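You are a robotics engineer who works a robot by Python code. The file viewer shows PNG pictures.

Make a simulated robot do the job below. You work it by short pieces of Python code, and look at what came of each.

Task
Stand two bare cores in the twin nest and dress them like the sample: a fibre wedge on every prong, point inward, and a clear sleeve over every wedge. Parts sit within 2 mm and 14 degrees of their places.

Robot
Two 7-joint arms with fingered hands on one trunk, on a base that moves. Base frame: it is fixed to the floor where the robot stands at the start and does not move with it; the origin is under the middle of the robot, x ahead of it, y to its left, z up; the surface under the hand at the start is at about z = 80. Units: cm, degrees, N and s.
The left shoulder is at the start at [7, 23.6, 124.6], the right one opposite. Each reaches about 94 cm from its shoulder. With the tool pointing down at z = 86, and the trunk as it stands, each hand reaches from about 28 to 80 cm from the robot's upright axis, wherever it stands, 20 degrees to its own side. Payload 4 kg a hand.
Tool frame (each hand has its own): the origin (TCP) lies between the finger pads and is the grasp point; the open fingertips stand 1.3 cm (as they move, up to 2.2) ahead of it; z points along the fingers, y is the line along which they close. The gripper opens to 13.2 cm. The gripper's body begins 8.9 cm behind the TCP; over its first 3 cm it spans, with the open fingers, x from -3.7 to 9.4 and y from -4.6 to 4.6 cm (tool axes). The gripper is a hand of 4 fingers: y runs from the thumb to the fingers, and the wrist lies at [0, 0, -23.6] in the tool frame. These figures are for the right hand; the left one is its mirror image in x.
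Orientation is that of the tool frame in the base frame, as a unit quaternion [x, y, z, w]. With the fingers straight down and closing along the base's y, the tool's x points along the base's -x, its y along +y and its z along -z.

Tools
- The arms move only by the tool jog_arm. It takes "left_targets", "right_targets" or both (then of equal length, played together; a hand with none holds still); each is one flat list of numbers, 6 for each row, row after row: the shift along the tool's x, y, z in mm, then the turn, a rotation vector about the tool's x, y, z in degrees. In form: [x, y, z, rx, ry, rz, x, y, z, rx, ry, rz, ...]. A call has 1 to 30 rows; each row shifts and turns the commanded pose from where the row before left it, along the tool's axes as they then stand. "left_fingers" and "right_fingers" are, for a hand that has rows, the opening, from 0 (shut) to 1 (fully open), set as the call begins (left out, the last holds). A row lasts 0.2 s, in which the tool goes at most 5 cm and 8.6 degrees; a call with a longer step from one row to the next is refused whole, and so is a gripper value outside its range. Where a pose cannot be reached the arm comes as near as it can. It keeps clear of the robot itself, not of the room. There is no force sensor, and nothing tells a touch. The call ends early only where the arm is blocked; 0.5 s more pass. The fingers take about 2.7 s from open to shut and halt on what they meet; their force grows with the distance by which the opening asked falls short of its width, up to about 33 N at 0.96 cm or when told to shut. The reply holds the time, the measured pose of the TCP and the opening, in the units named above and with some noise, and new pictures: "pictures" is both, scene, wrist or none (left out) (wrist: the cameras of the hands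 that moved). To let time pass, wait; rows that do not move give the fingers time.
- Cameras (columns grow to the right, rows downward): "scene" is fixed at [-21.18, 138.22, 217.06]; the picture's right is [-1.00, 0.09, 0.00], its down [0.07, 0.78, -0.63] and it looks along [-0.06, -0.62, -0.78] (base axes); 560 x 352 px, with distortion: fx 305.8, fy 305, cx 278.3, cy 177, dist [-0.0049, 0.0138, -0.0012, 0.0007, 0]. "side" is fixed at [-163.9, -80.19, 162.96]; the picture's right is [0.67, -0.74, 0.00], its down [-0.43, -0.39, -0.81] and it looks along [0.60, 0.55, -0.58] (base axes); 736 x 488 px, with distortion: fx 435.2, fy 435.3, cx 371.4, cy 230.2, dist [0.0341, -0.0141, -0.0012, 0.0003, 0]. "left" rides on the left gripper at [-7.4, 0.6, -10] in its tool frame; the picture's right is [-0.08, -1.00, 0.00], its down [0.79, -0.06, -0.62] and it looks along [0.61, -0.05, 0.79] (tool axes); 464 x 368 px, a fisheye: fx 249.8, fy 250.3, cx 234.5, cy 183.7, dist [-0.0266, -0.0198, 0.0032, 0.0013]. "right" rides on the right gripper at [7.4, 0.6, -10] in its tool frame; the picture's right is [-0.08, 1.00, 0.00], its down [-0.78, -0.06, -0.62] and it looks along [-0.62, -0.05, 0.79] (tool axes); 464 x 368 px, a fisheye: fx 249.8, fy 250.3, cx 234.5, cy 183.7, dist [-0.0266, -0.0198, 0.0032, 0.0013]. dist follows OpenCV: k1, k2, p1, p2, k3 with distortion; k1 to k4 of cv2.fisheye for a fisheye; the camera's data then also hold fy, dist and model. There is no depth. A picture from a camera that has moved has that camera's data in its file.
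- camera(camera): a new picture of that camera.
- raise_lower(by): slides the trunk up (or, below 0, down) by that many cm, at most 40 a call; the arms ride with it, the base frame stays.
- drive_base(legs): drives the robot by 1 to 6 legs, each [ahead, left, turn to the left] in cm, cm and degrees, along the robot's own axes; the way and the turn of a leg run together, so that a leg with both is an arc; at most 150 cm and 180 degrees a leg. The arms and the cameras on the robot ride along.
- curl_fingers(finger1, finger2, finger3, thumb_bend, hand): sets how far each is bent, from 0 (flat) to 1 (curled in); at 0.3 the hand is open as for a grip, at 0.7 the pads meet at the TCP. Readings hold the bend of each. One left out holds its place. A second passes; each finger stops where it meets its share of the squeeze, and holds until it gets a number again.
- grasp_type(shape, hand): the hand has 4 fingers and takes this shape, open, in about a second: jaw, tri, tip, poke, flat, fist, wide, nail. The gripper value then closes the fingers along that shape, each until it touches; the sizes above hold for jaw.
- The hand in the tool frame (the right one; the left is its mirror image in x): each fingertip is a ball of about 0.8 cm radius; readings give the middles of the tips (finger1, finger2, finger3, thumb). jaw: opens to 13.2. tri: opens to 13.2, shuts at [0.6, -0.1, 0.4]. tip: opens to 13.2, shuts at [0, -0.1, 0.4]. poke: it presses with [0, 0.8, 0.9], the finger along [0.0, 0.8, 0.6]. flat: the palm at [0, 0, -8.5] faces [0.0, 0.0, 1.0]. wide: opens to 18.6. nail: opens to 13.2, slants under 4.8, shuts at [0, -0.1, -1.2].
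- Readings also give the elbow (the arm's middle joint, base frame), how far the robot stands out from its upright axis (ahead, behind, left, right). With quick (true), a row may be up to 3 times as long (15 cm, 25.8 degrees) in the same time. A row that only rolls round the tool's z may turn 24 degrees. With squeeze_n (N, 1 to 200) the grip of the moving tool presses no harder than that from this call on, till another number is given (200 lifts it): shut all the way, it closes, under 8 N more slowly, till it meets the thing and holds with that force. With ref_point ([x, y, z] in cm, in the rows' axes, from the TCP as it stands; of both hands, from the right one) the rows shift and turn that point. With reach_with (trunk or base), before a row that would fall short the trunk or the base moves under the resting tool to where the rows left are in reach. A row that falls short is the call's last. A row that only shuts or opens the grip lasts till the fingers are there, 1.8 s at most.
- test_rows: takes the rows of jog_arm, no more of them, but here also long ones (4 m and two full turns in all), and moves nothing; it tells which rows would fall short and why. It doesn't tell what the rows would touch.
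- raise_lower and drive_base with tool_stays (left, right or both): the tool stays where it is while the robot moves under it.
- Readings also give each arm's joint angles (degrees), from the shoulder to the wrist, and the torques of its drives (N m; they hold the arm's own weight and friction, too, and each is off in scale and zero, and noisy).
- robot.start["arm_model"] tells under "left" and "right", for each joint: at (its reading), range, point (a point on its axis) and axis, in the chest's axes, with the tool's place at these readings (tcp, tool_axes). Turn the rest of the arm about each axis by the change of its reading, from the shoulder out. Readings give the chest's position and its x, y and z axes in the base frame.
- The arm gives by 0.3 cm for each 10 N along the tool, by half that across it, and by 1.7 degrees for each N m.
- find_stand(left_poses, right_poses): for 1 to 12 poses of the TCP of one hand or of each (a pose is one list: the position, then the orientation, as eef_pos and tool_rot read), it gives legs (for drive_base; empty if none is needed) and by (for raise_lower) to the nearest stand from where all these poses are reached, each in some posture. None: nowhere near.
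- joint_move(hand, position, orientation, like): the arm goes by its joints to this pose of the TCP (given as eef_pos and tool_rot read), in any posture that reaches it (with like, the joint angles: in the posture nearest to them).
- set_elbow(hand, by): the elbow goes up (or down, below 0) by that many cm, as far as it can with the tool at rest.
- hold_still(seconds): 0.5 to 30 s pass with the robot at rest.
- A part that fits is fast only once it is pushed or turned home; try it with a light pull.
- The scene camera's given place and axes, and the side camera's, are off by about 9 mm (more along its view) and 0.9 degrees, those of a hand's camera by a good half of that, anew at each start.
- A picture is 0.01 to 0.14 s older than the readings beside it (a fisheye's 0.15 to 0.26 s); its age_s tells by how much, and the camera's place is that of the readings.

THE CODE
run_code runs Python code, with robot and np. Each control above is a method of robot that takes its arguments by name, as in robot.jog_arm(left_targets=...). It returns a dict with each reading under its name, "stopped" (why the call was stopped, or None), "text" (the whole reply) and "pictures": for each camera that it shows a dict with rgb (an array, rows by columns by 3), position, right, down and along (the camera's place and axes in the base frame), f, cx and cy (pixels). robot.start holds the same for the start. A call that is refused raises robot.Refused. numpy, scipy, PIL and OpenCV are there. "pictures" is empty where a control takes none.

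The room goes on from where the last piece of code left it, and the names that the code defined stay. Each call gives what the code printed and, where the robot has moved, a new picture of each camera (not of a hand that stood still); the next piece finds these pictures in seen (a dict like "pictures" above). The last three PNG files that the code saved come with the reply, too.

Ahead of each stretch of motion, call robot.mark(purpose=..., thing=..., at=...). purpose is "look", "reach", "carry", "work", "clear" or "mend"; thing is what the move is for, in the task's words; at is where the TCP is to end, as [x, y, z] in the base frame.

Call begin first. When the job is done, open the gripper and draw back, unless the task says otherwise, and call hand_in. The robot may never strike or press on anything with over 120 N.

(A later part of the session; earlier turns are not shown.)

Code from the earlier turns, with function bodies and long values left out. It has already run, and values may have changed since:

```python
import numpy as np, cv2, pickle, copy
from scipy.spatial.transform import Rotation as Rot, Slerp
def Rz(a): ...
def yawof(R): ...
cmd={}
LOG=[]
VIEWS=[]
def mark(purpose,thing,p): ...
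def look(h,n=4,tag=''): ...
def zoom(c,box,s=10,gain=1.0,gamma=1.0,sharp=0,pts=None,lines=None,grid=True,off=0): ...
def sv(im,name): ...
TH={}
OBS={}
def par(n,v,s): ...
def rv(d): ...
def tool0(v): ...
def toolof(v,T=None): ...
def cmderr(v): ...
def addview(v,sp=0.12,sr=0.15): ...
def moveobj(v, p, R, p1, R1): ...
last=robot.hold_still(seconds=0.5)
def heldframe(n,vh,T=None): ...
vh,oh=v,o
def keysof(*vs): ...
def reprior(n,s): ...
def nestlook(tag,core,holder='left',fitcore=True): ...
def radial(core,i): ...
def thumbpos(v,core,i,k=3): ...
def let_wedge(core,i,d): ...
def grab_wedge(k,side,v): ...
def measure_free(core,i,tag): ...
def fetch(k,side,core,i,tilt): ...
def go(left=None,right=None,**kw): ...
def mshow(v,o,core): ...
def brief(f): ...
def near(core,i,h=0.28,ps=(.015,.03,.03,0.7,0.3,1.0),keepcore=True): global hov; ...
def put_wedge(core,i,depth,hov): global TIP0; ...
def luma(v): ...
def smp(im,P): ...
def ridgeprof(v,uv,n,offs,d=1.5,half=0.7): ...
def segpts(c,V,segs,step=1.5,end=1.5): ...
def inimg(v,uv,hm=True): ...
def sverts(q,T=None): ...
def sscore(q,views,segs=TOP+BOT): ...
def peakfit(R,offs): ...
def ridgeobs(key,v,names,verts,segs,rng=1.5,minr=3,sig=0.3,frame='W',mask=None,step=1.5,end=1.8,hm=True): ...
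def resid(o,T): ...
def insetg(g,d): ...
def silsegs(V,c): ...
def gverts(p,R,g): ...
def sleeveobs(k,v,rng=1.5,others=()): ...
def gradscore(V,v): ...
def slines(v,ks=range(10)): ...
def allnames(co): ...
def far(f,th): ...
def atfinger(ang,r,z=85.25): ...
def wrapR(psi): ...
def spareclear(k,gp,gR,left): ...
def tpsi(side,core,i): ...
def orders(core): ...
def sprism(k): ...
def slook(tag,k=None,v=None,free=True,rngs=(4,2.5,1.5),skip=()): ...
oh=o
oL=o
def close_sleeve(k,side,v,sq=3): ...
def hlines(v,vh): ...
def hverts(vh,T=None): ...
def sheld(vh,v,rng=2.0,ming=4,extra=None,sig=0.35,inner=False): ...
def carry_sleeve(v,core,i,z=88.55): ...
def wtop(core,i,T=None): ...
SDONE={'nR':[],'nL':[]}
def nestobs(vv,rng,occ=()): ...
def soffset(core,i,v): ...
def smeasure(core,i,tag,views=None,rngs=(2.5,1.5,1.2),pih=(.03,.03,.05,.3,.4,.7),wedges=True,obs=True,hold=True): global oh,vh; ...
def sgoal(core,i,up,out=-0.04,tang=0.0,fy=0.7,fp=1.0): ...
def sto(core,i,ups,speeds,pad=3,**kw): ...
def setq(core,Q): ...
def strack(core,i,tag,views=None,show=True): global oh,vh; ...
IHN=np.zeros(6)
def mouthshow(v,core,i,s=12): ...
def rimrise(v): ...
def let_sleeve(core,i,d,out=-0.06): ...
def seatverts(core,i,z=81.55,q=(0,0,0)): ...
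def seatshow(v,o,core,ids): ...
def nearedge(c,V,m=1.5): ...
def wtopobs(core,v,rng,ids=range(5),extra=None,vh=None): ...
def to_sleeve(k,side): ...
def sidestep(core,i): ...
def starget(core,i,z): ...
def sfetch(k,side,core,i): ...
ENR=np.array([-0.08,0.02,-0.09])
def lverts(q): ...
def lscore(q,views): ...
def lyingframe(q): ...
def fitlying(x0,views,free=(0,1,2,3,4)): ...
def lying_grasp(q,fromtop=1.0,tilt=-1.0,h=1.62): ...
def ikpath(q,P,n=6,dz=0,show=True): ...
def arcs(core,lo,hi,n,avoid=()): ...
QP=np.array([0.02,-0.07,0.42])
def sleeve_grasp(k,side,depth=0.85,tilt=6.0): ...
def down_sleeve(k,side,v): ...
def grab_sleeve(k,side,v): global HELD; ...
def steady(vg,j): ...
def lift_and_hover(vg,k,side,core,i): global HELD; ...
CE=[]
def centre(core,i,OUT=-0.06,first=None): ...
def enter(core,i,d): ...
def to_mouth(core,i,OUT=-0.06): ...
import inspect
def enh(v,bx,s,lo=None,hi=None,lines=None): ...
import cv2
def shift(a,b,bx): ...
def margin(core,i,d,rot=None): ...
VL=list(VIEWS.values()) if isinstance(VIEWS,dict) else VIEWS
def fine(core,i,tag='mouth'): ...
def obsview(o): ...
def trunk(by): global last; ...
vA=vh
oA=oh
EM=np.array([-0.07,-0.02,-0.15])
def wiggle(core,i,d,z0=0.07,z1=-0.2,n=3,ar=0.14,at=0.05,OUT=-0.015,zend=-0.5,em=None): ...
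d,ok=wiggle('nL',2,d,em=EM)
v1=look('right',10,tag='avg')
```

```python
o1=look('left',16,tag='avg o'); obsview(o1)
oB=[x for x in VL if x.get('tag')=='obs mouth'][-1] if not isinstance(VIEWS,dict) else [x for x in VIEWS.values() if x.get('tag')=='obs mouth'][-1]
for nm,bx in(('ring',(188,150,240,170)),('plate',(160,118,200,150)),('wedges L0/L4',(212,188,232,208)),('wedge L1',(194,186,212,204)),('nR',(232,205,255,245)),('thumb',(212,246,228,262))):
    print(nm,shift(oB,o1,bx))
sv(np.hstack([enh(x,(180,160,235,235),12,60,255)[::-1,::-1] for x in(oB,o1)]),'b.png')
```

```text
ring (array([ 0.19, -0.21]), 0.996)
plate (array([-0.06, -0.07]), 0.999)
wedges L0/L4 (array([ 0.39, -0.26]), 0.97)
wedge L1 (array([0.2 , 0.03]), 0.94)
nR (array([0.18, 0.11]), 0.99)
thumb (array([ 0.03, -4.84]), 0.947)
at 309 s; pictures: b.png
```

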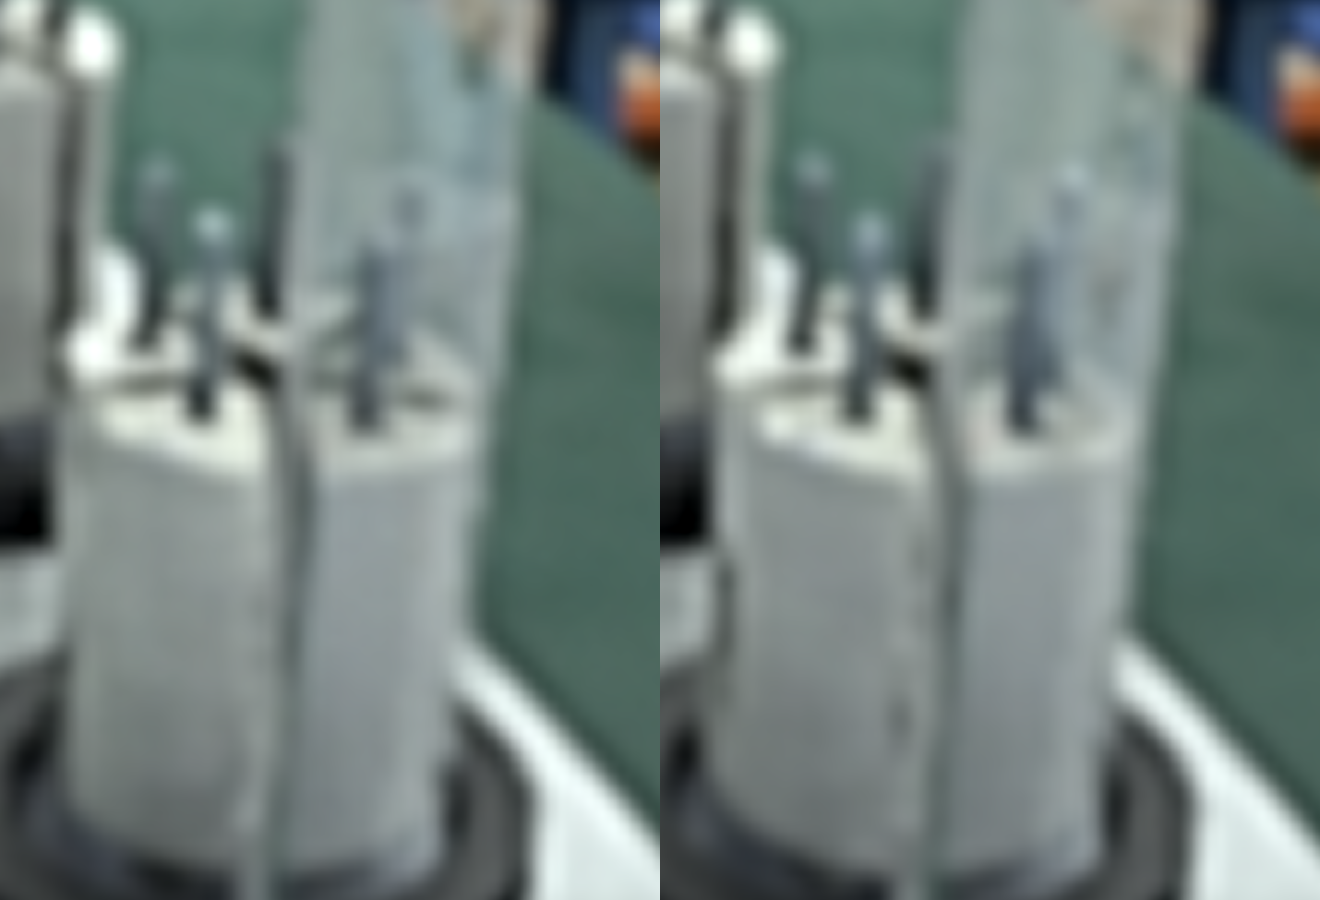

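```python
for k in keysof(o1): OBS.pop(k)
def hookgeo(core,i,s,phi=52):
    q=TH['q%s%d'%(core,i)]; a=TH[core][5]+72*i+0.8*q[2]; u=Rz(a)[:,0]; t=s*Rz(a)[:,1]
    w=np.r_[TH[core][:2]+1.153*radial(core,i)[0][:2]+q[:2],TH['zw'][0]]
    cv=0.393*u+0.919*t; n1=-0.58*u+0.815*t; n2=0.945*u+0.326*t; l=np.cos(np.radians(phi))*u+np.sin(np.radians(phi))*t
    return w,cv,n1,n2,l,Rz(a+180)
def hookpose(core,i,s,z,a1,a2,beta,phi=52):
    w,cv,n1,n2,l,Rn=hookgeo(core,i,s,phi); off=np.r_[np.linalg.solve([n1[:2],n2[:2]],[a1,a2]),z]
    L_=rv(beta*np.cross([0,0,1],l)); return w+cv+off-L_@cv,L_@Rn
def hookstate(core,i,s,v,phi=52):
    w,cv,n1,n2,l,Rn=hookgeo(core,i,s,phi); p,R=heldframe('ih',v); L_=R@Rn.T; d=p+L_@cv-(w+cv); ax=L_[:,2]; m=np.cross([0,0,1],l)
    print('   hook corner: flank %.3f back %.3f up %.3f | lean %.1f side %.1f | yaw %.1f'%(d@n1,d@n2,d[2],np.degrees(ax@l),np.degrees(ax@m),Rot.from_matrix(L_).as_rotvec(degrees=True)[2])); return d@n1,d@n2,d[2]
def hgo(poses,speeds,em=None,pad=2,w=5):
    p,R=heldframe('ih',vh); fix=cmderr(vh)[0]-(EM if em is None else em)
    W_=[]
    for P_,sp in zip(poses,speeds): a,b=moveobj(vh,p,R,*P_); W_.append((a+fix,b,sp))
    go(right=W_,ease=False,w=w,pad=pad)
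for z,a1,a2 in((0,0.075,0.12),(0,-0.11,-0.11)):
    p_,R_=hookpose('nL',2,1,z,a1,a2,0); print(p_-hookpose('nL',2,1,0,0,0,0)[0])
TH['ih'][:]=0.5*(TH['ih']+IHN); TH['qnL2'][:2]=[-0.02,0.02]
p,R=heldframe('ih',vh); P1=hookpose('nL',2,1,0.32,0.075,0.12,9.5)
tp,tR=moveobj(vh,p,R,*P1); print(tp,yawof(tR),np.degrees(np.arccos(-tR[2,2])))
```

```text
[-0.084 -0.142  0.   ]
[0.065 0.172 0.   ]
[-1.484  4.043 92.596] 81.71760680091538 5.830435518174409
(h, p, R, q0)
at 309 s; pictures: none, as the robot has not moved
```

```python
def hlook(core,i,s,tag,pih=(.05,.05,.05,.6,.6,1.0),wedges=False):
    v=look('right',10,tag=tag); o=look('left',10,tag='obs '+tag)
    smeasure(core,i,tag,views=(v,o),pih=pih,wedges=wedges); CE.append(cmderr(vh)[0]); print('   j1 torque',last['right_joint torques'][0]); return hookstate(core,i,s,vh)
p0,R0=cmd['right']; p,R=heldframe('ih',vh); tp,tR=moveobj(vh,p,R,*hookpose('nL',2,1,0.34,0.065,0.10,9.5)); tp=tp+cmderr(vh)[0]-EM
mark('mend','clear sleeve',tp)
go(right=[(p0+[0,0,0.75],R0,0.8),(tp,tR,0.7)],ease=False,w=5,pad=3)
hs=hlook('nL',2,1,'lean',pih=(.12,.1,.06,1.2,1.2,1.2),wedges=True)
```

```text
right t 309.8 at [-1.46  4.01 92.59] yaw 81.4 err [ 0.02  0.04 -0.12] [-0.16 -0.05 -0.28] grip 1.42 q [105.4, 7.6, -108.9, 105.7, -64.5, 7.9, 16.3]
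lean ih [  0.018  -0.157  -5.986  -3.72   -1.793 -85.281] sd [0.03 0.01 0.03 0.1  0.32 0.4 ] core [ 0.042  4.645 35.   ] zw 86.167 rms 0.34 0.43 0.29 cmderr [-0.07  -0.058 -0.126]
   wedges [[0.04, 0.06, 0.09], [0.03, -0.01, 0.3], [-0.02, 0.02, -1.39], [-0.05, -0.03, 1.49], [0.02, 0.05, 4.1]]
   sleeve foot against wedge top: out 0.096 tang 0.201 up 0.462 | lean -7.0 5.2 | yaw -3.0 (wedge -1.4)
   j1 torque 26.82
   hook corner: flank 0.080 back 0.168 up 0.314 | lean 8.7 side 0.2 | yaw -1.9
at 310 s; pictures: scene, right, side, m.png
```

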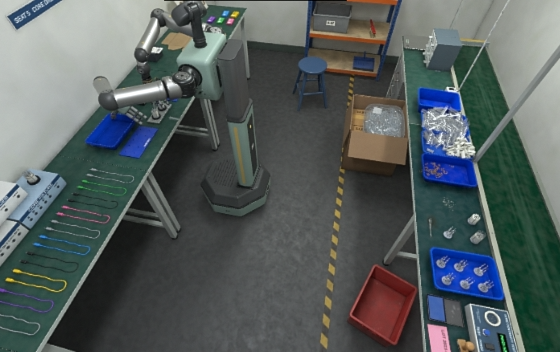

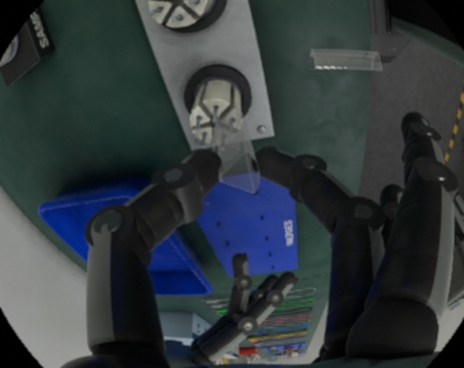

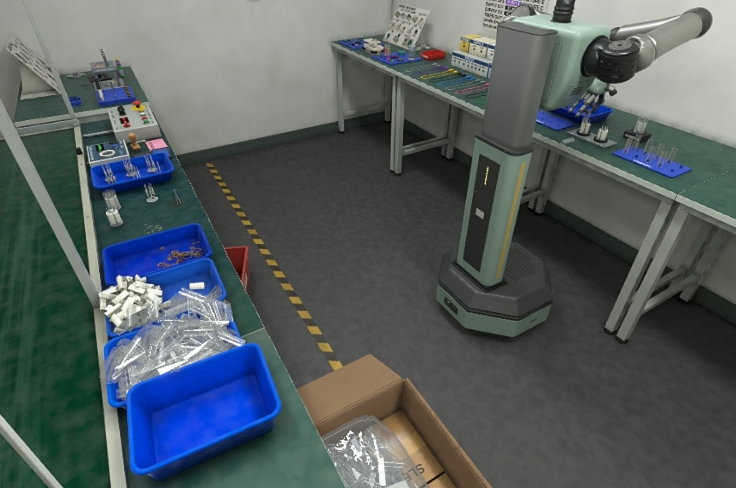

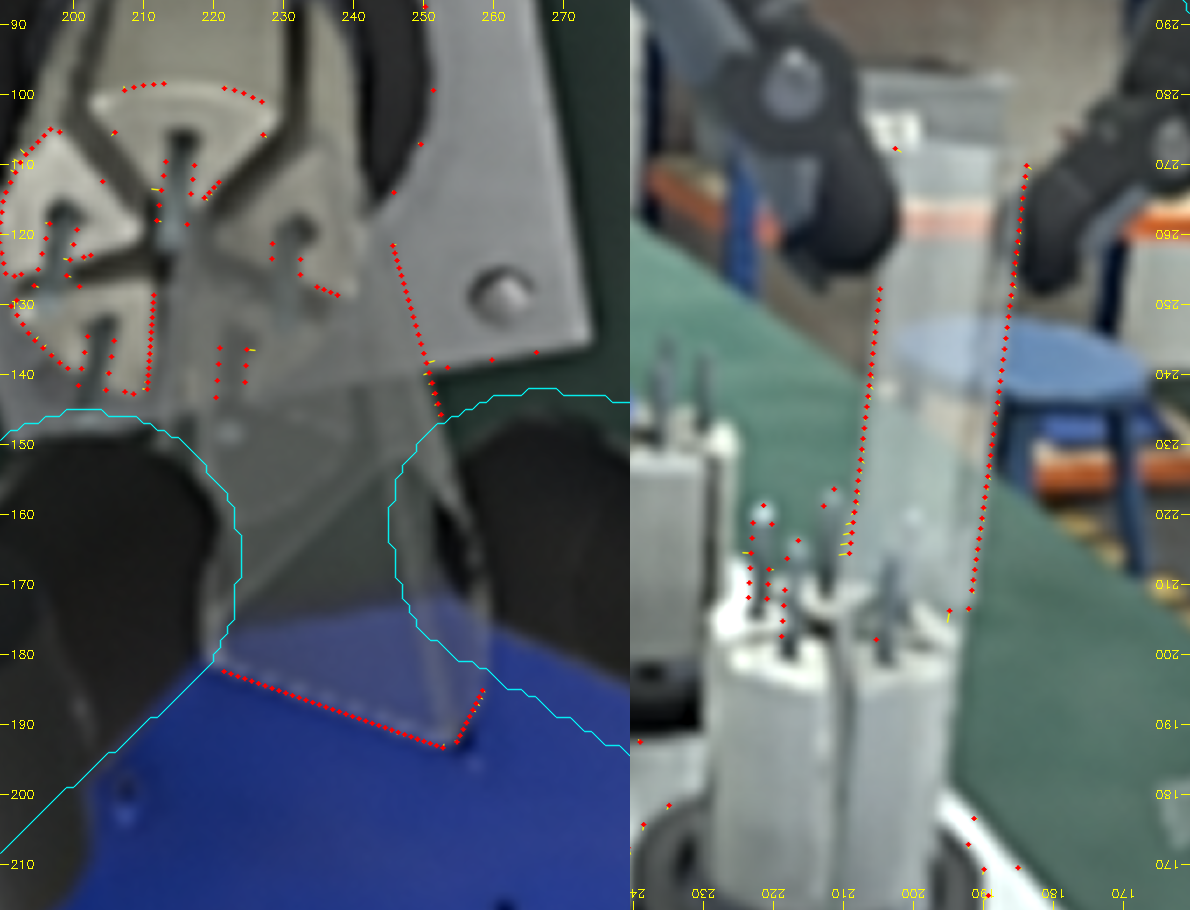

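```python
def hook(core,i,s,beta=9.5,phi=52,a1=0.065,a2=0.10,pull=-0.11,zend=-0.45):
    path=((0.05,a1,a2),(-0.14,a1-0.005,a2-0.03),(-0.21,pull,pull),(-0.33,pull,pull),(zend,0.5*pull,0.5*pull))
    tq=last['right_joint torques']; hgo([hookpose(core,i,s,*x,beta,phi) for x in path],[0.45,0.3,0.35,0.3,0.3],pad=2)
    d,sl=strack(core,i,'hooked'); rr=rimrise(vh); print('   rim',rr,'torque change',(np.array(last['right_joint torques'])-tq).round(2)); hookstate(core,i,s,vh,phi)
    return d,rr
mark('carry','clear sleeve',cmd['right'][0]+[0.7,0.8,-3.0])
d,rr=hook('nL',2,1)
```

```text
right t 310.9 at [-1.39  4.21 91.96] yaw 83.5 err [ 0.04  0.05 -0.01] [ 0.28  0.05 -0.07] grip 1.43 q [104.8, 7.7, -109.5, 105.7, -63.4, 6.4, 14.2]
hooked core moved [ 0.023 -0.02   0.075] cmderr [ 0.042 -0.01  -0.071]
   sleeve foot against wedge top: out -0.090 tang -0.145 up -0.209 | lean -7.8 5.7 | yaw -0.9 (wedge -1.4)
   moved in the fingers: top [0.01 0.06 0.  ] foot [-0.07 -0.17 -0.03] ih change [-0.18  0.06 -0.01  0.52  2.04  0.17]
   rim [-0.    0.02  0.04  0.3   0.    1.02] torque change [-0.17 -0.47  0.05  0.06  0.16 -0.16  0.06]
   hook corner: flank -0.055 back -0.152 up -0.373 | lean 9.6 side 0.4 | yaw 0.2
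at 311 s; pictures: scene, right, side, m.png
```

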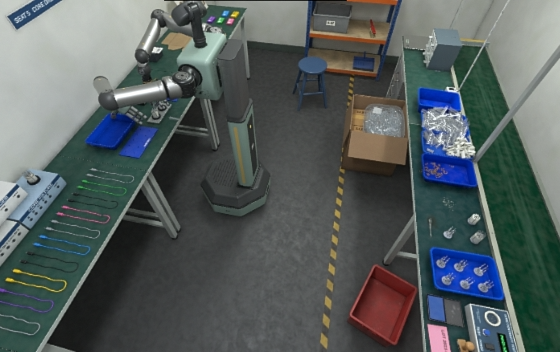

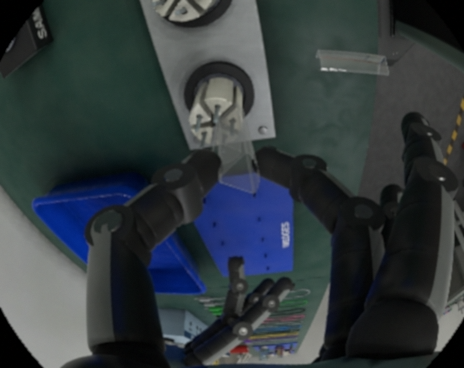

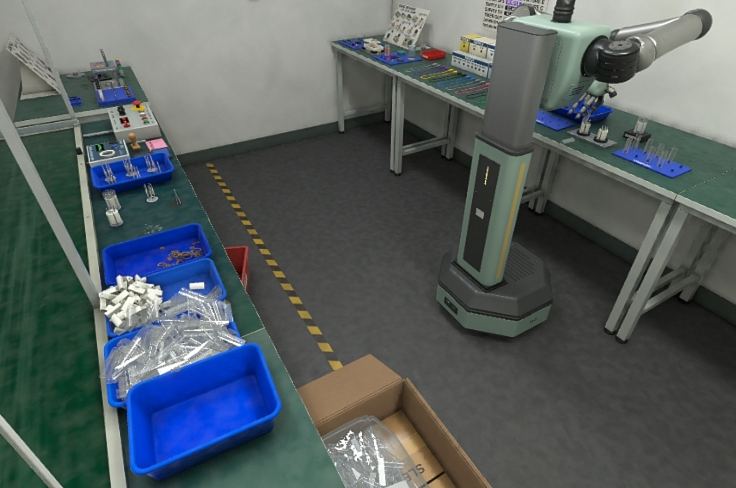

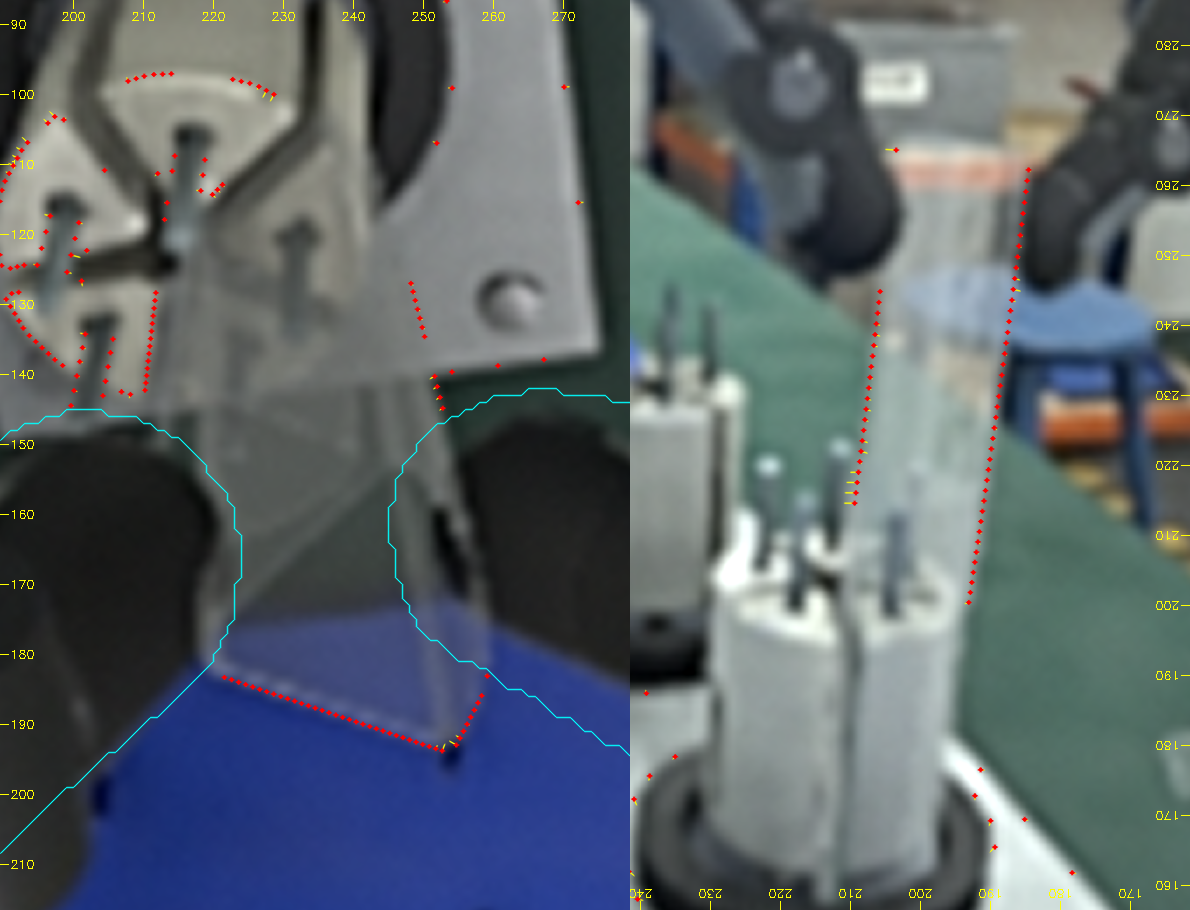

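```python
def straighten(core,i,s,phi=52,zend=-1.0):
    TH['ih'][:]=0.3*TH['ih']+0.7*IHN; tq=last['right_joint torques']
    P_=[hookpose(core,i,s,*x,phi) for x in((-0.5,-0.05,-0.05,5.5),(-0.72,-0.01,-0.01,1.0),(zend,0,0,0))]
    if zend<-1.2: P_.insert(2,hookpose(core,i,s,-1.0,0,0,0,phi))
    hgo(P_,[0.55,0.6,0.6,0.8][:len(P_)],pad=3)
    d,sl=strack(core,i,'straight'); rr=rimrise(vh); print('   rim',rr,'torques',last['right_joint torques'],'before',tq); return d,rr
d,rr=straighten('nL',2,1)
```

```text
right t 312.2 at [-0.84  4.8  91.11] yaw 83.0 err [-0.04 -0.01 -0.2 ] [ 0.13  0.06 -0.15] grip 1.42 q [104.3, 0.4, -111.0, 94.6, -68.0, 15.7, 10.6]
straight core moved [-0.029  0.025 -0.123] cmderr [-0.062  0.015 -0.22 ]
   sleeve foot against wedge top: out -0.041 tang 0.002 up -1.070 | lean 0.1 0.0 | yaw -1.0 (wedge -1.4)
   moved in the fingers: top [-0.04 -0.1   0.09] foot [0.03 0.07 0.09] ih change [ 0.07 -0.01  0.09 -0.37 -1.5   1.21]
   rim [ 0.   -0.02 -0.01 -0.51 -0.    0.67] torques [28.5, 1.6, 7.99, -2.1, 0.07, 0.18, 0.07] before [26.65, 1.16, 8.21, -1.59, 0.29, 0.0, 0.09]
at 313 s; pictures: scene, right, side, m.png
```

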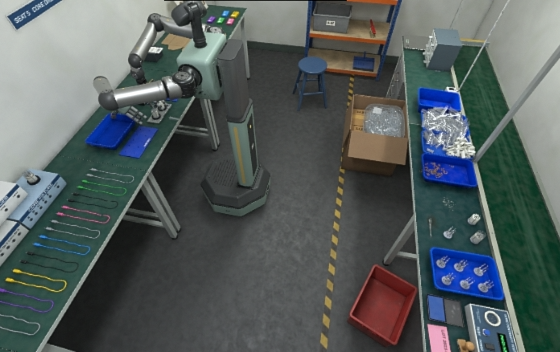

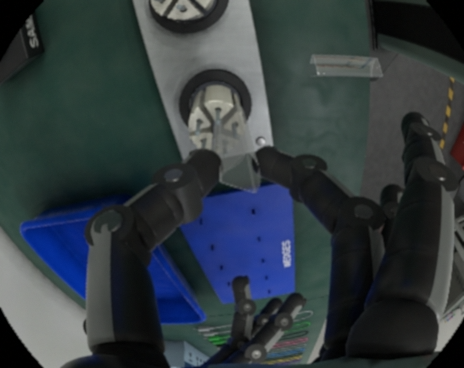

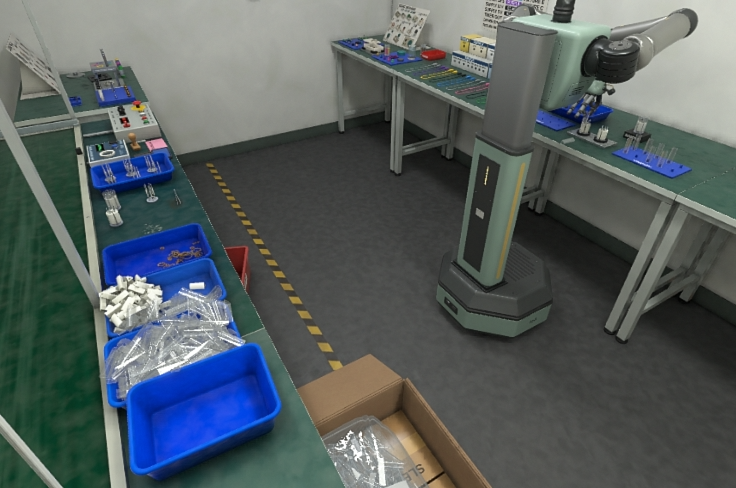

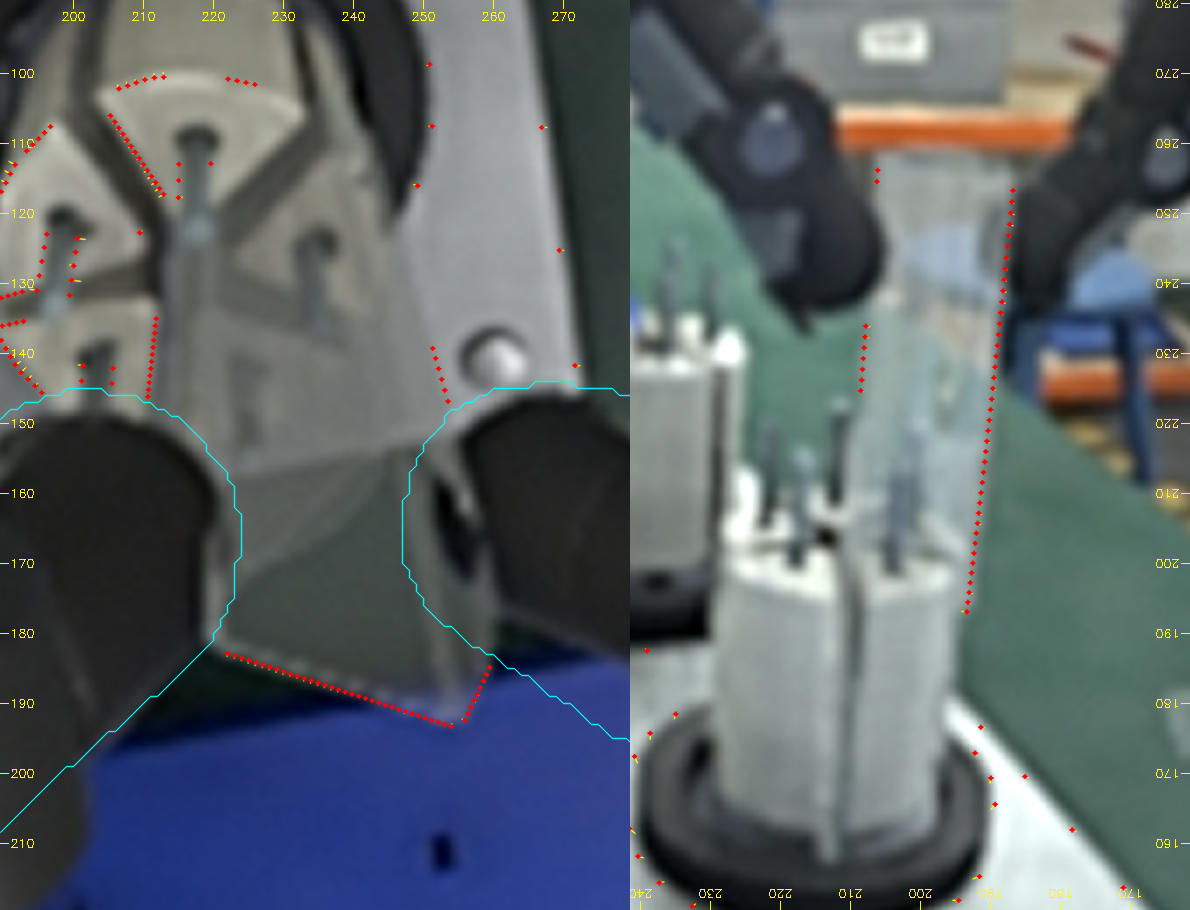

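```python
print(last['right_fingertips'])
hgo([hookpose('nL',2,1,-2.0,0,0,0)],[0.8],pad=2)
d,sl=strack('nL',2,'deep',show=False); print(last['right_joint torques'])
assert d[2]<-1.8 and sl[2]<0.2
v,o=let_sleeve('nL',2,d,out=-0.03); HELD=False; seatshow(v,o,'nL',SDONE['nL'])
```

```text
[[2.27, 9.06, -0.31], [-0.11, 1.58, 0.5], [-2.26, 9.06, -0.27], [-0.03, -1.61, 0.47]]
right t 313.4 at [-0.84  4.8  90.18] yaw 83.0 err [-0.02 -0.02 -0.13] [ 0.03  0.01 -0.09] grip 1.42 q [103.3, 0.4, -111.7, 94.4, -67.4, 14.6, 10.4]
deep core moved [ 0.001 -0.029 -0.282] cmderr [-0.022 -0.093 -0.23 ]
   sleeve foot against wedge top: out -0.054 tang 0.052 up -2.080 | lean 0.0 0.1 | yaw -0.7 (wedge -1.4)
   moved in the fingers: top [-0.04 -0.12  0.1 ] foot [-0.02  0.03  0.1 ] ih change [ 0.03  0.03  0.1  -0.06 -1.31  1.47]
[27.58, 2.08, 7.73, -1.48, 0.01, 0.13, 0.09]
right t 315.2 at [-0.85  4.78 90.18] yaw 83.0 err [-0.03 -0.03 -0.13] [ 0.03  0.01 -0.09] grip 2.31 q [103.3, 0.4, -111.7, 94.4, -67.4, 14.7, 10.4]
right t 316.7 at [-1.06  4.61 92.4 ] yaw 83.0 err [-0.24 -0.21 -0.11] [ 0.03  0.01 -0.09] grip 2.31 q [106.1, 0.8, -110.8, 95.8, -67.8, 17.0, 11.4]
at 317 s; pictures: scene, right, side, c.png, d.png
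```

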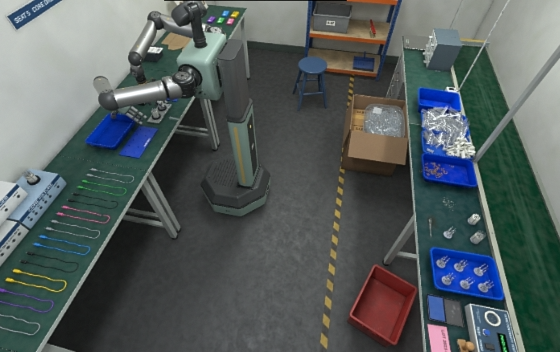

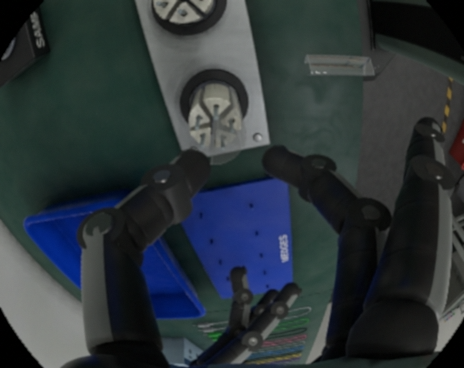

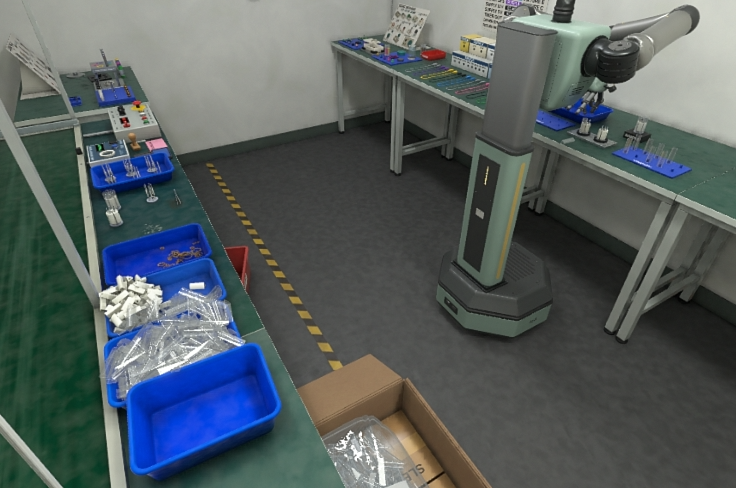

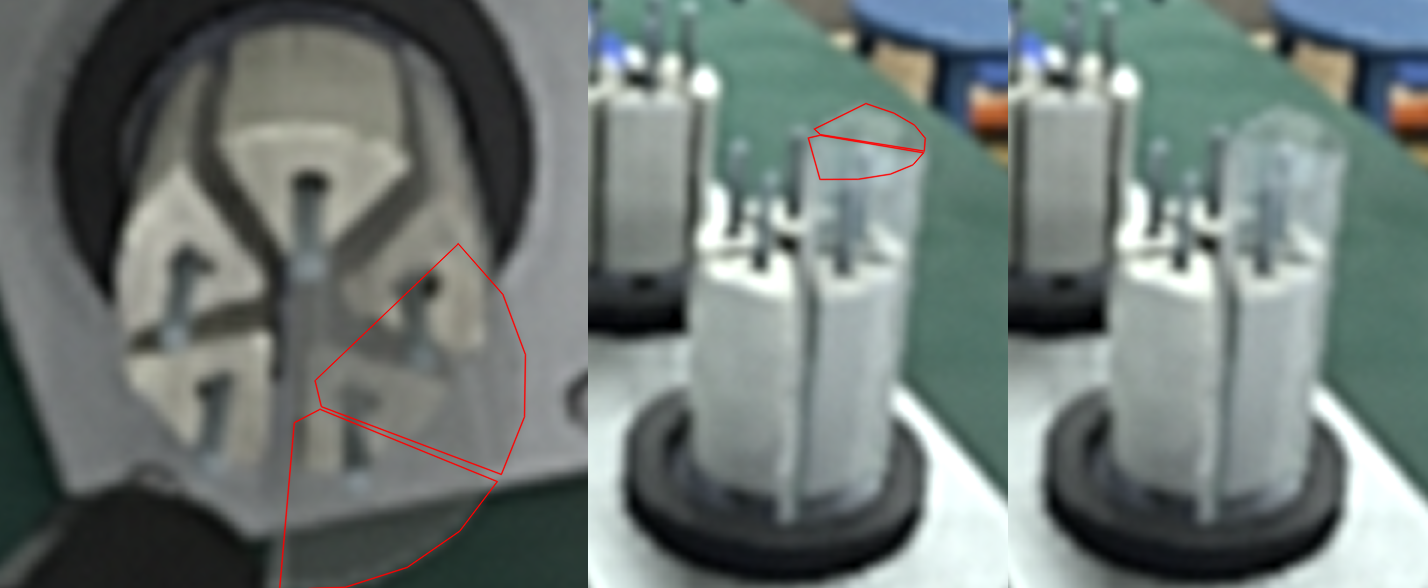

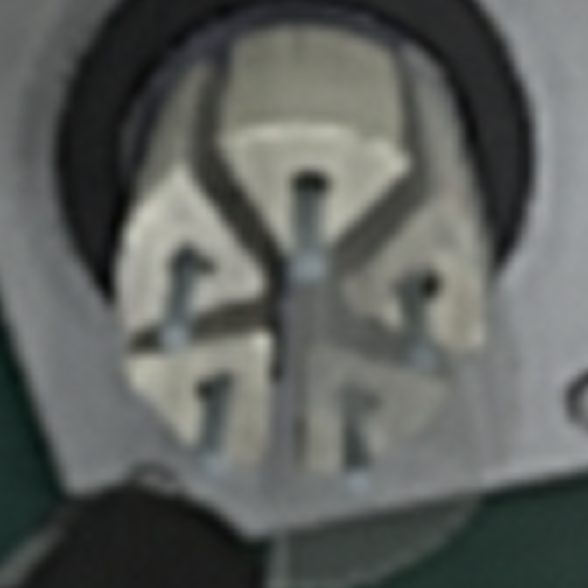

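```python
HS={'s':-1,'phi':52,'hov':(0.07,0.2)}
def starget(core,i,z): return hookpose(core,i,HS['s'],z-TH['zw'][0]-0.15,*HS['hov'],9.5,HS['phi'])
ENR[:]=EM
def to_hook(core,i,a1=0.065,a2=0.10):
    s,phi=HS['s'],HS['phi']; CE[:]=[cmderr(vh)[0]]
    hgo([hookpose(core,i,s,*x,9.5,phi) for x in((2.15,*HS['hov']),(1.3,*HS['hov']),(0.6,a1,a2),(0.33,a1,a2))],[0.7,0.9,0.8,0.5],em=0.4*CE[0]+0.6*EM,pad=2)
    return hlook(core,i,s,'lean %s%d'%(core,i),pih=(.04,.04,.04,.4,.4,.8),wedges=False)
v=to_sleeve('s5','F'); vg,w=grab_sleeve('s5','F',v)
```

```text
s5 psi 124 spare (np.float64(0.97), 's2')
right t 319.5 at [  4.73 -17.37  89.58] yaw 123.9 err [-0.13 -0.02 -0.28] [ 0.09 -0.07 -0.08] grip 2.87 q [110.8, 23.9, -127.3, 100.8, -63.4, 17.2, -51.1]
pre s5 n 394 rms 0.32 view [ 0.049 -0.076 -0.115  0.151  0.039  0.076] sd [0.01 0.   0.01 0.03 0.05 0.02] cmderr [-0.217  0.071 -0.261] [ 0.172  0.114 -0.125] [  4.792 -17.348 213.503]
right t 321.1 at [  4.72 -17.34  86.91] yaw 123.4 err [-0.17  0.07 -0.24] [ 0.14  0.24 -0.15] grip 2.87 q [107.8, 23.3, -128.0, 99.3, -61.9, 15.1, -51.1]
at s5 n 472 rms 0.36 view [-0.079 -0.069  0.142  0.094  0.166  0.079] sd [0.   0.   0.01 0.02 0.03 0.02] cmderr [-0.287  0.1   -0.085] [ 0.22   0.383 -0.197] [  4.782 -17.342 212.926]
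   pinch off by: across 0.104 along -0.074 up -0.111 yaw -0.5
right t 322.0 at [  4.8  -17.49  87.09] yaw 123.4 err [-0.19 -0.04 -0.06] [ 0.1   0.13 -0.22] grip 2.87 q [107.8, 23.4, -128.1, 99.0, -62.0, 15.2, -51.4]
at s5 n 466 rms 0.35 view [-0.046  0.024  0.084  0.019  0.094  0.057] sd [0.   0.   0.01 0.02 0.03 0.02] cmderr [-0.188  0.006 -0.079] [ 0.212  0.278 -0.202] [  4.783 -17.343 212.411]
   pinch off by: across -0.121 along 0.012 up -0.117 yaw -1.0
right t 322.9 at [  4.79 -17.49  87.08] yaw 123.4 err [-0.13 -0.11 -0.07] [ 0.21  0.09 -0.15] grip 2.87 q [107.8, 23.4, -128.1, 99.0, -62.0, 15.2, -51.4]
at s5 n 468 rms 0.38 view [-0.055  0.024  0.081 -0.009  0.125  0.061] sd [0.   0.   0.01 0.02 0.03 0.02] cmderr [-0.124 -0.064 -0.092] [ 0.185  0.311 -0.182] [  4.785 -17.345 212.817]
   pinch off by: across -0.103 along 0.005 up -0.105 yaw -0.6
right t 323.6 at [  4.73 -17.39  87.15] yaw 123.4 err [-0.12 -0.08 -0.  ] [ 0.07  0.02 -0.14] grip 2.87 q [107.8, 23.4, -128.0, 99.2, -62.0, 15.1, -51.1]
Traceback (most recent call last):
  File "code195", line 8, in <module>
    v=to_sleeve('s5','F'); vg,w=grab_sleeve('s5','F',v)
                                ~~~~~~~~~~~^^^^^^^^^^^^
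  File "code163", line 20, in grab_sleeve
    v=down_sleeve(k,side,v); q0=toheld(*wframe(k,TH),v)
  File "code163", line 16, in down_sleeve
    else: raise RuntimeError('not centred')
          ^^^^^^^^^^^^^^^^^^^^^^^^^^^^^^^^^
RuntimeError: not centred
at 324 s; pictures: scene, right, side
```

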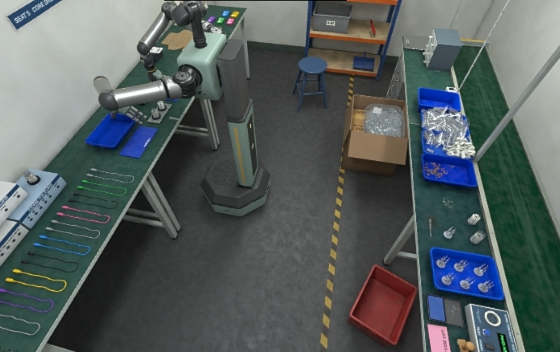

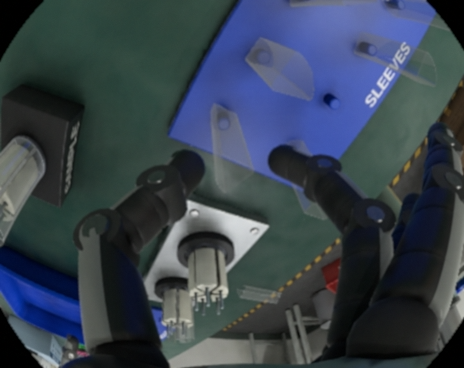

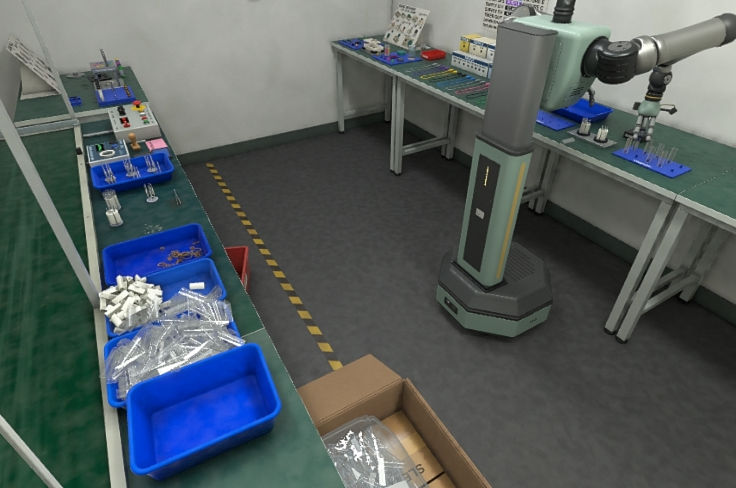

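```python
def pinchoff(k,side):
    reprior(k,[.03,.03,1.0]); v=slook('at '+k,k,rngs=(3,2,1.3)); gp,gR,psi=sleeve_grasp(k,side); pt,Rt=toolof(v)
    d=(gp+gR@QP)-(pt+Rt@QP); dl=Rt.T@d; dyaw=(psi-yawof(Rt)+180)%360-180
    print('   pinch off by: across %.3f along %.3f up %.3f yaw %.1f'%(dl[0],dl[1],d[2],dyaw)); return v,d,dl,dyaw
GE=[]
def down_sleeve(k,side,v,moved=False):
    if not moved:
        gp,gR,psi=sleeve_grasp(k,side); e,er=cmderr(v); GE[:]=[e,np.array([-0.15,0.02,-0.1]),np.array([-0.15,0.02,-0.1])]; e=np.mean(GE,0); gRc=rv(-0.6*er)@gR
        go(right=[(gp-e+[0,0,1.3],gRc,1.3),(gp-e,gRc,0.7)],ease=False,pad=2)
    for it in range(5):
        for kk in keysof(v): OBS.pop(kk)
        v,d,dl,dyaw=pinchoff(k,side); e=cmderr(v)[0]; GE.append(e)
        if abs(dl[0])<0.062 and abs(dl[1])<0.14 and abs(dyaw)<2.5: return v
        if it==4: break
        st=d+0.8*(e-np.mean(GE,0)); st[2]=0
        if np.linalg.norm(st)<0.02: st=np.r_[0.3*d[:2],0]
        p0,R0=cmd['right']; go(right=[(p0+st,Rz(dyaw if abs(dyaw)>1.5 else 0)@R0,0.2)],ease=False,pad=2)
    raise RuntimeError('not centred')
src=inspect.getsource(grab_sleeve).replace("def grab_sleeve(k,side,v):","def grab_sleeve(k,side,v,moved=False):").replace("down_sleeve(k,side,v)","down_sleeve(k,side,v,moved)"); exec(src)
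GE[:]=[np.array(x) for x in([-0.217,0.071,-0.261],[-0.287,0.1,-0.085],[-0.188,0.006,-0.079],[-0.124,-0.064,-0.092])]
vlast=[x for x in (VIEWS.values() if isinstance(VIEWS,dict) else VIEWS) if x.get('tag')=='at s5'][-1]
vg,w=grab_sleeve('s5','F',vlast,moved=True)
```

```text
at s5 n 446 rms 0.35 view [-0.02   0.023 -0.002  0.056  0.169  0.032] sd [0.   0.   0.01 0.02 0.04 0.02] cmderr [-0.171 -0.043 -0.083] [ 0.218  0.294 -0.197] [  4.78  -17.341 212.157]
   pinch off by: across 0.027 along -0.036 up -0.114 yaw -1.2
right t 325.2 at [  4.73 -17.39  87.14] yaw 123.4 err [-0.12 -0.08 -0.01] [ 0.21  0.09 -0.15] grip 1.14 q [107.8, 23.4, -128.0, 99.2, -62.0, 15.1, -51.1]
tips [[2.31, 9.3, -0.39], [0.0, 1.53, 0.64], [-2.33, 9.16, -0.49], [-0.04, -1.7, 0.4]]
grip s5 n 332 rms 0.40 view [-0.02   0.037  0.017  0.032  0.136  0.053] sd [0.01 0.   0.01 0.02 0.04 0.02] cmderr [-0.17  -0.039 -0.074] [ 0.194  0.268 -0.177] 
expected in hand [-0.07  -0.768 -6.362 -6.116  0.187 88.747]
ih [-0.098 -0.593 -6.318 -5.71   0.118 89.609] [0.01 0.01 0.03 0.08 0.16 0.43] (np.int64(51), np.int64(35), np.int64(36)) rms 0.31 width 1.14
at 325 s; pictures: scene, right, side, g.png
```

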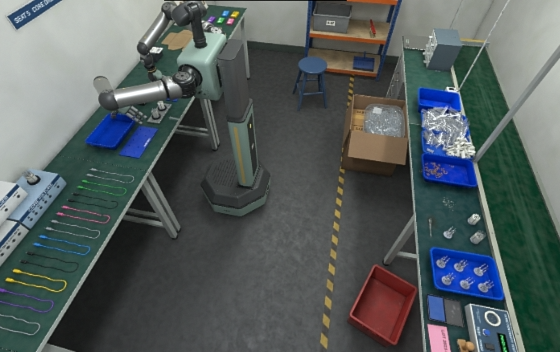

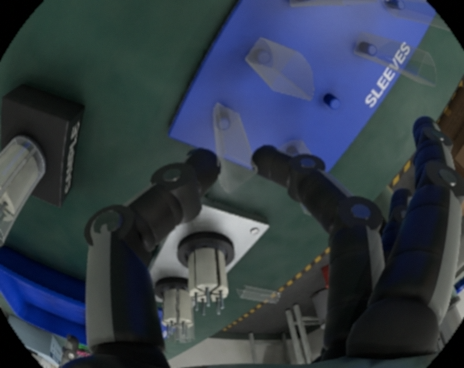

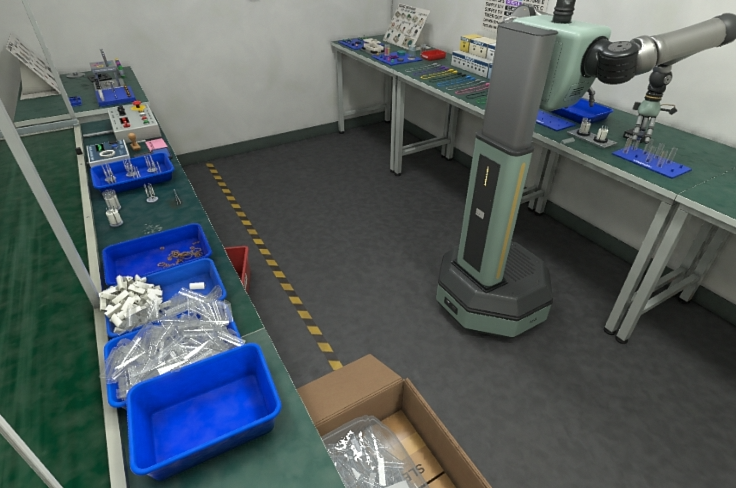

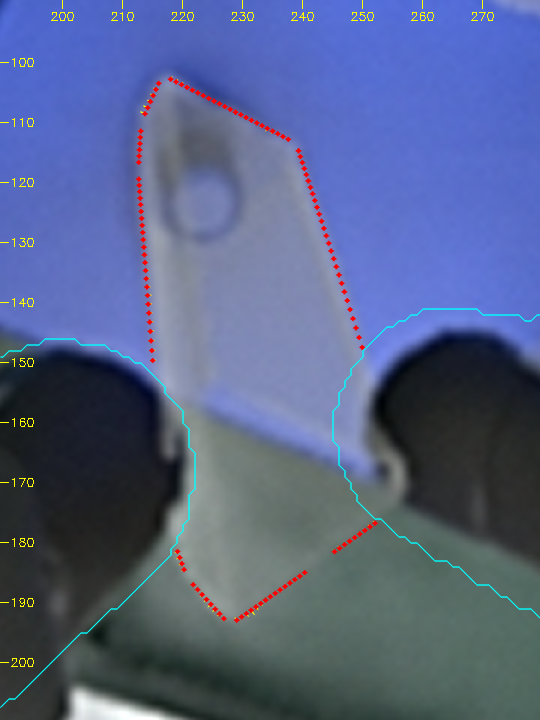

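```python
HS.update(s=-1,phi=52,hov=(0.07,0.2))
d,rot=lift_and_hover(vg,'s5','F','nL',0); hookstate('nL',0,HS['s'],vh)
```

```text
steady? change [-0.01 -0.01  0.   -0.18 -0.09  0.23] tips [[2.31, 9.3, -0.39], [0.0, 1.53, 0.64], [-2.33, 9.16, -0.49], [-0.04, -1.7, 0.4]]
right t 329.7 at [ 2.42  5.19 95.13] yaw 126.2 err [ 0.1   0.09 -0.19] [-0.09 -0.01 -0.11] grip 0.0 q [108.6, -5.2, -116.0, 77.1, -70.0, 37.3, -44.6]
yaw 126.37686855832297
tips [[2.3, 9.05, -0.37], [-0.01, 0.54, 0.48], [-2.28, 9.12, -0.31], [-0.07, -0.86, 0.29]]
hover s nL0 ih [-0.089 -0.553 -6.315 -5.524 -0.39  90.184] sd [0.03 0.02 0.04 0.52 0.38 0.74] core [ 0.058  4.662 34.397] zw 86.187 rms 0.91 0.84 0.30 cmderr [-0.076 -0.013 -0.136]
   wedges [[-0.01, 0.06, -0.37], [0.03, -0.01, 0.3], [-0.02, 0.02, -1.39], [-0.07, -0.06, 1.6], [-0.04, 0.02, 5.13]]
   sleeve foot against wedge top: out 0.122 tang -0.224 up 2.745 | lean 7.8 6.2 | yaw 1.0 (wedge -0.4)
   hook corner: flank 0.087 back 0.193 up 2.578 | lean 9.9 side 0.3 | yaw 1.3
at 330 s; pictures: scene, right, side, m.png
```

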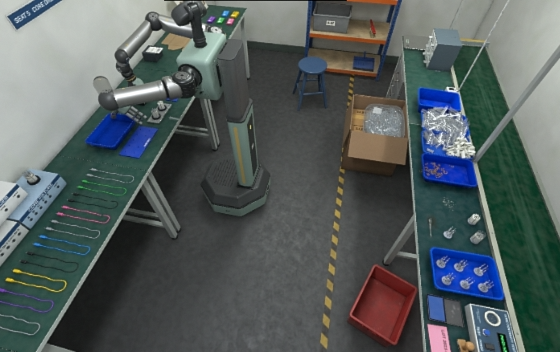

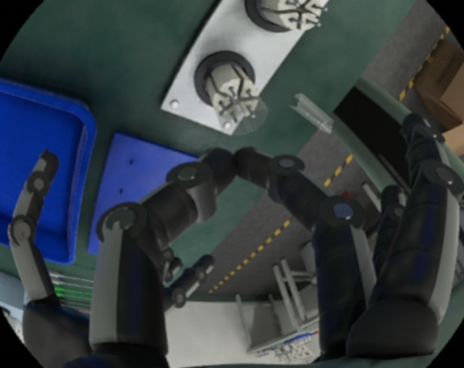

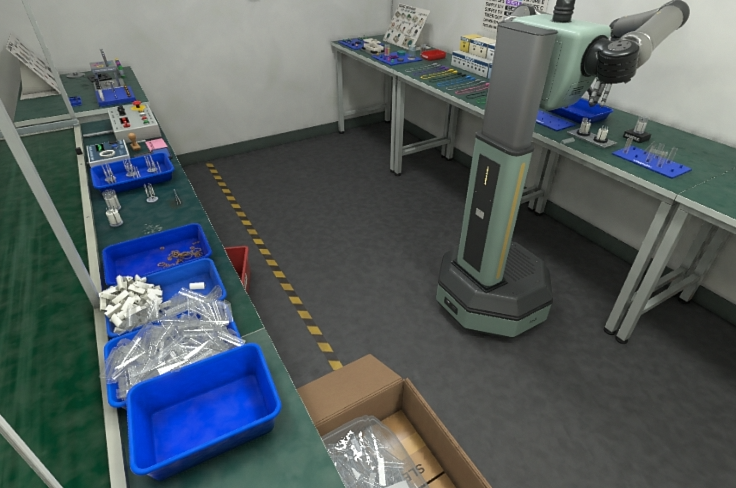

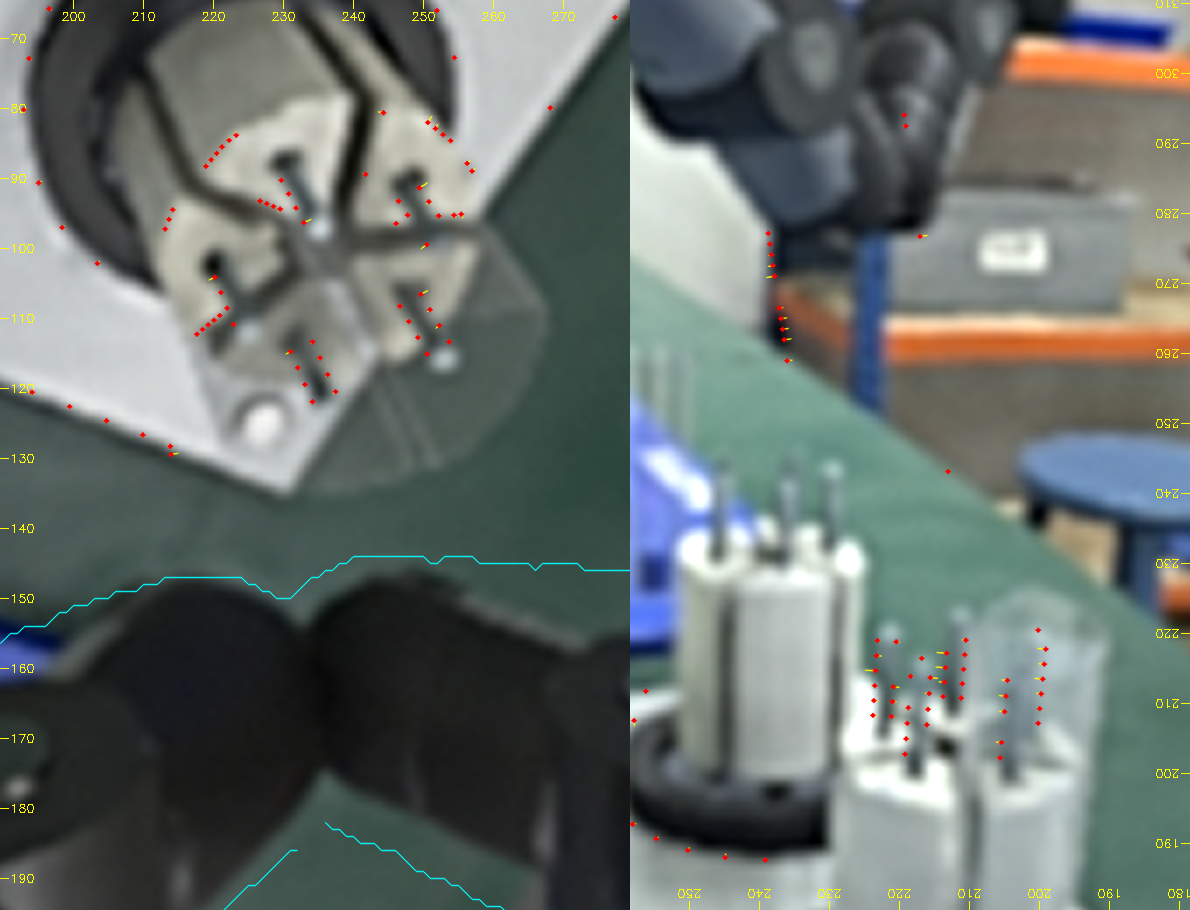

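```python
HELD=False
v=look('right',8,tag='lost'); o=look('left',8,tag='lost o')
sv(cv2.resize(v['rgb'].clip(0,255).astype(np.uint8),None,fx=3,fy=3,interpolation=cv2.INTER_CUBIC),'a.png')
sv(cv2.resize(o['rgb'].clip(0,255).astype(np.uint8)[::-1,::-1],None,fx=3,fy=3,interpolation=cv2.INTER_CUBIC),'b.png')
s_=look('side',16,tag='side lost'); sv(zoom(s_,(540,90,736,200),7,sharp=1,gain=1.1,grid=False),'c.png')
```

```text
at 330 s; pictures: a.png, b.png, c.png
```

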